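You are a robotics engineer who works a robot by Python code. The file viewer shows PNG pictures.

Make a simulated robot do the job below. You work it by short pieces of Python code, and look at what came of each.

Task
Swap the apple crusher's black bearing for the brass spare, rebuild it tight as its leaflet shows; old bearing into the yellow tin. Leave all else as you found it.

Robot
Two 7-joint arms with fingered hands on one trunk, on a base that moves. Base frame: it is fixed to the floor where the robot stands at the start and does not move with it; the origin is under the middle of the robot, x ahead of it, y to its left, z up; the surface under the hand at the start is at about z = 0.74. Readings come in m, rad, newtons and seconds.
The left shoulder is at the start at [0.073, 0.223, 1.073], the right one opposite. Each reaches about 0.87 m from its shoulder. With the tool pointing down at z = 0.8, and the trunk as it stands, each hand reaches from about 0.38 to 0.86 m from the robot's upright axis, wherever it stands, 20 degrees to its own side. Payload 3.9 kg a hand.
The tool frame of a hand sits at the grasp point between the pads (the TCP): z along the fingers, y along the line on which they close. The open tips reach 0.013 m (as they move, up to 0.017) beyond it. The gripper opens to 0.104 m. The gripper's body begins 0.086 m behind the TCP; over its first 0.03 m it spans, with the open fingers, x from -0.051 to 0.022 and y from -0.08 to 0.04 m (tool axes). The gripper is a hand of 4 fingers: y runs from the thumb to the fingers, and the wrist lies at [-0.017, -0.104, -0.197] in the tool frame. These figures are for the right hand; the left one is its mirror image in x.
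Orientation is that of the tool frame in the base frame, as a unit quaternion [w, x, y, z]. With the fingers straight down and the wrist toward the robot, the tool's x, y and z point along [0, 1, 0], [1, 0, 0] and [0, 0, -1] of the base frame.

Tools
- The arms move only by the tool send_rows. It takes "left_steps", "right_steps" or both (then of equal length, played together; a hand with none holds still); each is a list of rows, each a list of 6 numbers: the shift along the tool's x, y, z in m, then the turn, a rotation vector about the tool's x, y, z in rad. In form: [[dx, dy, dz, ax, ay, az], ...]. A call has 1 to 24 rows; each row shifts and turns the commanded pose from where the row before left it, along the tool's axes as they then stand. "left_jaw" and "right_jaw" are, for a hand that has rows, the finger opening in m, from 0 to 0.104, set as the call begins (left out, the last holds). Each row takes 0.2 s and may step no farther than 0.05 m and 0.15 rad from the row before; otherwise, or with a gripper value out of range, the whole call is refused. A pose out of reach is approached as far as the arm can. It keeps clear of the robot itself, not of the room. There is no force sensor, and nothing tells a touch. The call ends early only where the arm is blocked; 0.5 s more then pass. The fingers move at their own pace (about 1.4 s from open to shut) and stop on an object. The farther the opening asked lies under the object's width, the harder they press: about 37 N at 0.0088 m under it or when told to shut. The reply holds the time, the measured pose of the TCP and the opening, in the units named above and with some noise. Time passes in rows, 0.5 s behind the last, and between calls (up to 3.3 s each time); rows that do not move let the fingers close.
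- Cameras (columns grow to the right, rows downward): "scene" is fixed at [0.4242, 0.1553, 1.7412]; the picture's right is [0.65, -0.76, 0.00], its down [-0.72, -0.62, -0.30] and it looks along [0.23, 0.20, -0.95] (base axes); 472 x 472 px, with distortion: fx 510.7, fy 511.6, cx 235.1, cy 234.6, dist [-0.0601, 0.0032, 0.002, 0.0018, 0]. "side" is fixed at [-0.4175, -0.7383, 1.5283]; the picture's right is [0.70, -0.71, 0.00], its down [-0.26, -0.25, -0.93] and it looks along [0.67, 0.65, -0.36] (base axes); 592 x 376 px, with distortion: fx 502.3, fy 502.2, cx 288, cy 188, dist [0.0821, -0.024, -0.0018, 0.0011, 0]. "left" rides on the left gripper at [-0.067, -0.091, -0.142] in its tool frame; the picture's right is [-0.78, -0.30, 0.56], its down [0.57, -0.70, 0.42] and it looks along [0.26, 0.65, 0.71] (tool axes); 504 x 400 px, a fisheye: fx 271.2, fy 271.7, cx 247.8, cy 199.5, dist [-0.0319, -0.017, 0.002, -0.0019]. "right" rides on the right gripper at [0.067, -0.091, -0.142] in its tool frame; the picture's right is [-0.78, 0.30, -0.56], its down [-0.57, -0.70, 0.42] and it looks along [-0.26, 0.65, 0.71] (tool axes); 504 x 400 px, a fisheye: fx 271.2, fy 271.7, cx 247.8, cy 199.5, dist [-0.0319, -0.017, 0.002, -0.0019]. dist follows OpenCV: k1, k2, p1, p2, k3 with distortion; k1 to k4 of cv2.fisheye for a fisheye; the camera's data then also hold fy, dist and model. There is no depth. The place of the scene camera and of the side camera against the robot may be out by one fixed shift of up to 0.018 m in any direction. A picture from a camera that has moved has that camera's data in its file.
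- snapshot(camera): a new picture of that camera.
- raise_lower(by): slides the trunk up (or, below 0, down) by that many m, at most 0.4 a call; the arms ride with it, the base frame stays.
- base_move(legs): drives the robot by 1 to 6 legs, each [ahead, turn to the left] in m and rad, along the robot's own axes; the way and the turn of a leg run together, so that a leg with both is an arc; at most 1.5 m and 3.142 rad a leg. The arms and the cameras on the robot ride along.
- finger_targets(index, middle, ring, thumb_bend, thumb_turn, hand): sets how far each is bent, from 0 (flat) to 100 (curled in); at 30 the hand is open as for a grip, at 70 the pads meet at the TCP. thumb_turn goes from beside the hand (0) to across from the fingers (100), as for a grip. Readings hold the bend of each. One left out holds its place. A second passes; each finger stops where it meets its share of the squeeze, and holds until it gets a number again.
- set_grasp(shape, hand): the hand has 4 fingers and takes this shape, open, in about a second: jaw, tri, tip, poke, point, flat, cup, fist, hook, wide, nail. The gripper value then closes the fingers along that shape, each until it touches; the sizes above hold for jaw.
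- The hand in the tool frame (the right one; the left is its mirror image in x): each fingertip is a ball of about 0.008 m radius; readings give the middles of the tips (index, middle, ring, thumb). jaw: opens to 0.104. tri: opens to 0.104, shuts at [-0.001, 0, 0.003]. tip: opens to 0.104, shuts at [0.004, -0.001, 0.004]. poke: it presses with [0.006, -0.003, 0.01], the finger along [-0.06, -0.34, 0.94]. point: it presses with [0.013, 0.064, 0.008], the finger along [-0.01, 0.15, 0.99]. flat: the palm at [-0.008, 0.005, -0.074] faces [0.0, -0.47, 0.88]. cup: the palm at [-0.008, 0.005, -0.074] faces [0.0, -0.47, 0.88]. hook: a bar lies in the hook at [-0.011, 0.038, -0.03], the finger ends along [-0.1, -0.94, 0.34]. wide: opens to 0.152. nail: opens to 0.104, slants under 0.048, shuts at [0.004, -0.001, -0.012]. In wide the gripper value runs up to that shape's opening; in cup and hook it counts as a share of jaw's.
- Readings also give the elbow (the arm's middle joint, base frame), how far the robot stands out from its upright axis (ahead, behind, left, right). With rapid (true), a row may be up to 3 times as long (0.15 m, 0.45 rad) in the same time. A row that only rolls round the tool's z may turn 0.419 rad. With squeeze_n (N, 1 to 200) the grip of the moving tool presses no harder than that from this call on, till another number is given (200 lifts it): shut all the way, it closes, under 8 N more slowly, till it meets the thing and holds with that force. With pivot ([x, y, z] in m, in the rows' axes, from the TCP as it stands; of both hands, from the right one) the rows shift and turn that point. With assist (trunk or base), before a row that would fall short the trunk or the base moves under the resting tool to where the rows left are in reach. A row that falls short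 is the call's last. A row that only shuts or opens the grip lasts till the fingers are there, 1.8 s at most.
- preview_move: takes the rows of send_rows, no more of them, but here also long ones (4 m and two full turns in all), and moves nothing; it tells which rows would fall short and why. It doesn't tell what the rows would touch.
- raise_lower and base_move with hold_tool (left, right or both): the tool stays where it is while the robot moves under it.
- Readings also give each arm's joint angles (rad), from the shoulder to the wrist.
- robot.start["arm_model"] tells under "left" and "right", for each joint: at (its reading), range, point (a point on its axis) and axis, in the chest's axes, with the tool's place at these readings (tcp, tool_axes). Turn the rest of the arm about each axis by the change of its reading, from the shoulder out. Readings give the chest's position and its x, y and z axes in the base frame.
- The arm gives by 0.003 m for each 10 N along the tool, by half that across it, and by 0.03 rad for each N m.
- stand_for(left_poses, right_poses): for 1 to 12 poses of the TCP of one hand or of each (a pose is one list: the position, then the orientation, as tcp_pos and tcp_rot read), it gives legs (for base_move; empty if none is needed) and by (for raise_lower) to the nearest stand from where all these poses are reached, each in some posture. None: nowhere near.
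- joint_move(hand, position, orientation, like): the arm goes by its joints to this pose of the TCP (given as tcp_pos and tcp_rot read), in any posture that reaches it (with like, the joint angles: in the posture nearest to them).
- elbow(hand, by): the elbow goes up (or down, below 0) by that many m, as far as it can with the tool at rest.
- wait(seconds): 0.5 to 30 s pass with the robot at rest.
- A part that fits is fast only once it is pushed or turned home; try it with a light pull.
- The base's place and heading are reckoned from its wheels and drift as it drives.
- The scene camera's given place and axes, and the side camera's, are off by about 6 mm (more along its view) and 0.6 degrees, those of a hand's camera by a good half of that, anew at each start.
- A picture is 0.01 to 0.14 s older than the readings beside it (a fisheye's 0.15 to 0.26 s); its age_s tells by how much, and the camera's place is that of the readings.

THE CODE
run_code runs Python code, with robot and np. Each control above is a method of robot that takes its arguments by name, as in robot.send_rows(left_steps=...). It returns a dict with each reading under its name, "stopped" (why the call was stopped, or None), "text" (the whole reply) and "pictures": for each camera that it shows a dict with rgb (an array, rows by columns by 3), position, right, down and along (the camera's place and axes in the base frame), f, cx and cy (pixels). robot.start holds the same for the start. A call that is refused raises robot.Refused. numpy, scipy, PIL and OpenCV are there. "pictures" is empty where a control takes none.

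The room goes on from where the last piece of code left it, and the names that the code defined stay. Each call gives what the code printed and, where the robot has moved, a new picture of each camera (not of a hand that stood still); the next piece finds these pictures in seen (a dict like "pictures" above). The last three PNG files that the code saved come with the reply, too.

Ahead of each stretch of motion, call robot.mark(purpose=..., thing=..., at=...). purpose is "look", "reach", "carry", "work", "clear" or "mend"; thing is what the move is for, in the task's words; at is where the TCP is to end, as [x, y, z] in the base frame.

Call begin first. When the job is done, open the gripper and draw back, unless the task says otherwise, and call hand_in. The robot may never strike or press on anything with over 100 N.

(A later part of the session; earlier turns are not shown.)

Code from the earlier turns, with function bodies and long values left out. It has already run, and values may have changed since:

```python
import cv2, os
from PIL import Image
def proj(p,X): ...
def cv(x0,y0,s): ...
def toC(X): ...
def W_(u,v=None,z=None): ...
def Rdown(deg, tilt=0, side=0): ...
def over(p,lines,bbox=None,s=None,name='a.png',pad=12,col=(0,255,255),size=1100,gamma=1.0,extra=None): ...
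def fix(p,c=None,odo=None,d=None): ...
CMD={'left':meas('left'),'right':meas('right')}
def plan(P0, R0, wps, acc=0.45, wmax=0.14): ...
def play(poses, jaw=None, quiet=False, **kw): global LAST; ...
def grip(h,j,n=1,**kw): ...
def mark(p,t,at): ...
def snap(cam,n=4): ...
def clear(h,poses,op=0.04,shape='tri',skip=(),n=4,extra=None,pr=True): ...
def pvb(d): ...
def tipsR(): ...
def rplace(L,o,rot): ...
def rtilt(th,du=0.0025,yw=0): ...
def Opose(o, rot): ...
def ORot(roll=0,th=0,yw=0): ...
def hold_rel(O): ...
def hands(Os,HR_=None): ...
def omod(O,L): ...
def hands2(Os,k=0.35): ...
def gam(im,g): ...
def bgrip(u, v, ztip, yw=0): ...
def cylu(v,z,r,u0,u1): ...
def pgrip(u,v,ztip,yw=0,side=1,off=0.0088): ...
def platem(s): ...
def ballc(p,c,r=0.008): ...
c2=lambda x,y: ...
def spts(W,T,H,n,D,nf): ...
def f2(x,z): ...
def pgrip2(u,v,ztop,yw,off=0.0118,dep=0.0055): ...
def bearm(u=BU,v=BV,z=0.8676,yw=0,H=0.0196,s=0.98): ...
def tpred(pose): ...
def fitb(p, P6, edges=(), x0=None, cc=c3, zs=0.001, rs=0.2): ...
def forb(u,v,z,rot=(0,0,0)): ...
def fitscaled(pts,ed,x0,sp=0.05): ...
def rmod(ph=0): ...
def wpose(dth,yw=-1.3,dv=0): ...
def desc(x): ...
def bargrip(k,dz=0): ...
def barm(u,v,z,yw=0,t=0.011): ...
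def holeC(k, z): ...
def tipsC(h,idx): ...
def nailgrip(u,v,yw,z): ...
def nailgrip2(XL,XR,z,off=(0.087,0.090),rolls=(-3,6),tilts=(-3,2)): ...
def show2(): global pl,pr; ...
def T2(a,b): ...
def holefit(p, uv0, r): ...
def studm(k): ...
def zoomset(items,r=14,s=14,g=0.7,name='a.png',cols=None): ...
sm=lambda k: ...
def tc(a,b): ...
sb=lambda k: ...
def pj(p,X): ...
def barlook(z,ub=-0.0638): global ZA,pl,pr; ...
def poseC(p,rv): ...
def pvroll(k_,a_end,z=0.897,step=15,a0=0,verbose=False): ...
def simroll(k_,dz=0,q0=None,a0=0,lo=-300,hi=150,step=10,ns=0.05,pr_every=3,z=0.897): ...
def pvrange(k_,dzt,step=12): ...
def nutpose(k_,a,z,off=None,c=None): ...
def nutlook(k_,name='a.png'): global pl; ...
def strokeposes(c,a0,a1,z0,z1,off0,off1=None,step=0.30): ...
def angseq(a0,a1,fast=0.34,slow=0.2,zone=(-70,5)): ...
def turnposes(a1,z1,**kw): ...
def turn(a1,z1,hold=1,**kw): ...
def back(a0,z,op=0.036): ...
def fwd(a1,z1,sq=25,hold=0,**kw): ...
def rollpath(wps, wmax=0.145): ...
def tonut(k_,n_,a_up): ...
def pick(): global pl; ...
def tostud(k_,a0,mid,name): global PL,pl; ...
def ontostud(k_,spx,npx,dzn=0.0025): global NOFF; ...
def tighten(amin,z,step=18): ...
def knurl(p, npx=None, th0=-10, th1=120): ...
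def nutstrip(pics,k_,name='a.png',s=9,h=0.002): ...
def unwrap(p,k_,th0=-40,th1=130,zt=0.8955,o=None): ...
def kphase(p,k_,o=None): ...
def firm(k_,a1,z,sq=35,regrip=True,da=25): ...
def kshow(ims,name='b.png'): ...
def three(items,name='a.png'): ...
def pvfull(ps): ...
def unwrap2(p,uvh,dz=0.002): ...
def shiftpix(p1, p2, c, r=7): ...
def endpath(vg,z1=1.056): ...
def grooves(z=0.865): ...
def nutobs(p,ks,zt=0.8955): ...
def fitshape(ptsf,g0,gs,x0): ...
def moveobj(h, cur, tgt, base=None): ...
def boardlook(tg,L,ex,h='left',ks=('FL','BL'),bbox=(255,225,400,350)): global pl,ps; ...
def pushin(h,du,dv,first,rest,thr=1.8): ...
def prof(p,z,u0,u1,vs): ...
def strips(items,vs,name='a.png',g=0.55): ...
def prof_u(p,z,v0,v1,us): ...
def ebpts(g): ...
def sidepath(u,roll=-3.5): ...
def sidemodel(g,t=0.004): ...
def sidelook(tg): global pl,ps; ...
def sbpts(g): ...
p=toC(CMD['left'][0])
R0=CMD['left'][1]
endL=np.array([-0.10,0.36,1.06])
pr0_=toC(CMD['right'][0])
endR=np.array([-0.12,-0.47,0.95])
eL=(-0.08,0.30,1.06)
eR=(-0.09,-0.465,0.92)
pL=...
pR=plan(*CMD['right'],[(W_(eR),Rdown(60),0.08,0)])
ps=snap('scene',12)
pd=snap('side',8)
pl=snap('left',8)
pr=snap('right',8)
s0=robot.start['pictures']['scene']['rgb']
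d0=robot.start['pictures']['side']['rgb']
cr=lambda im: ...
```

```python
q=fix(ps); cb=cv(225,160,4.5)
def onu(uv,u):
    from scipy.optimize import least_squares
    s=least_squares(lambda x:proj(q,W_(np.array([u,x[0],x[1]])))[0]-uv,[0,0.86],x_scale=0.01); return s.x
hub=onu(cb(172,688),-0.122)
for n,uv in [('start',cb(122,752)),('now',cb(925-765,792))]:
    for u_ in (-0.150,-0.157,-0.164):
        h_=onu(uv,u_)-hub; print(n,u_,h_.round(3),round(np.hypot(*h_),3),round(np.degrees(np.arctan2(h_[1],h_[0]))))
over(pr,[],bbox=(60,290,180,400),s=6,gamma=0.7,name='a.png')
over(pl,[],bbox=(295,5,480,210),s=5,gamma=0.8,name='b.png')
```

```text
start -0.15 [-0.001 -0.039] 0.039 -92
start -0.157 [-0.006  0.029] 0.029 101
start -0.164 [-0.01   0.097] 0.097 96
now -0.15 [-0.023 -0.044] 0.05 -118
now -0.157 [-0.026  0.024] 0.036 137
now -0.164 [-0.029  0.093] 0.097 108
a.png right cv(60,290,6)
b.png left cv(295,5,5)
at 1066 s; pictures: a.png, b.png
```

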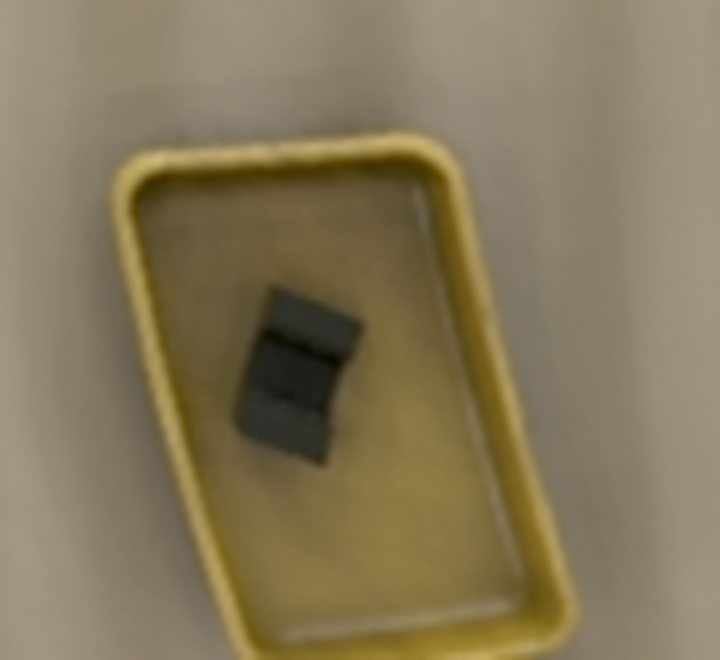

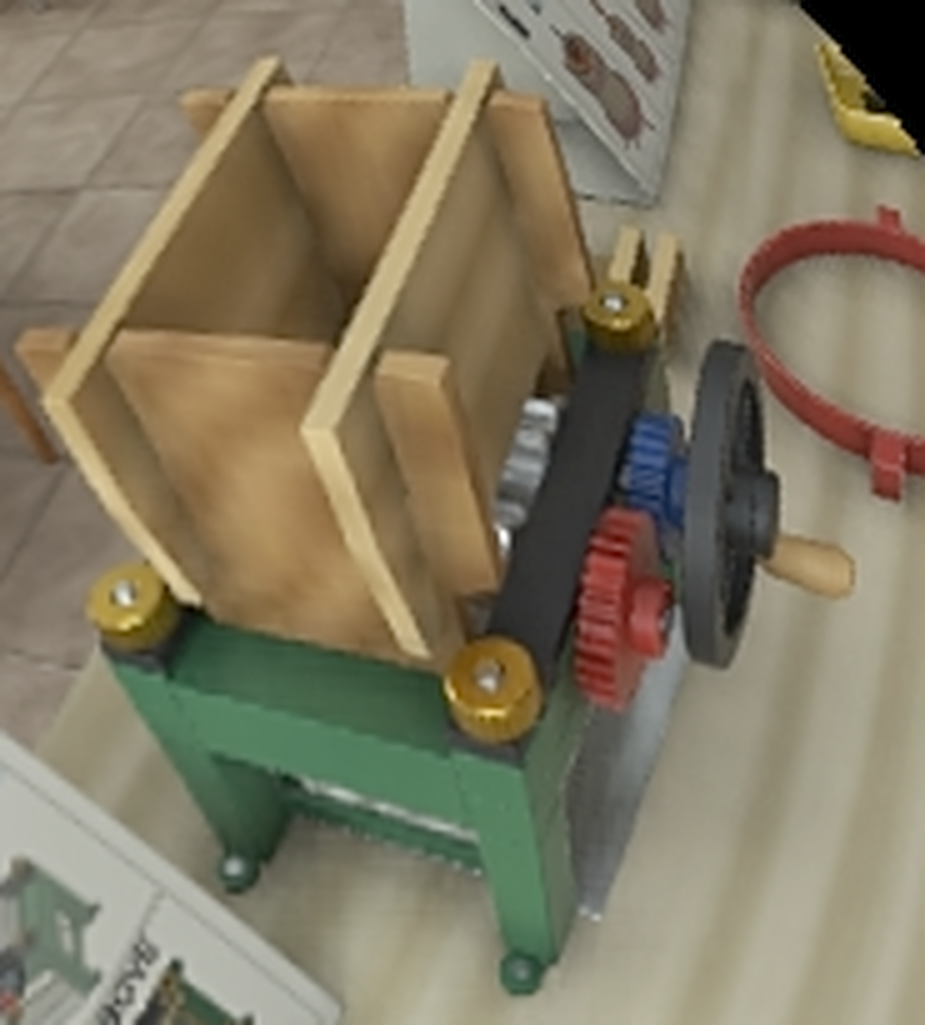

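Request:
hand_in()

```text
Handed in.
```

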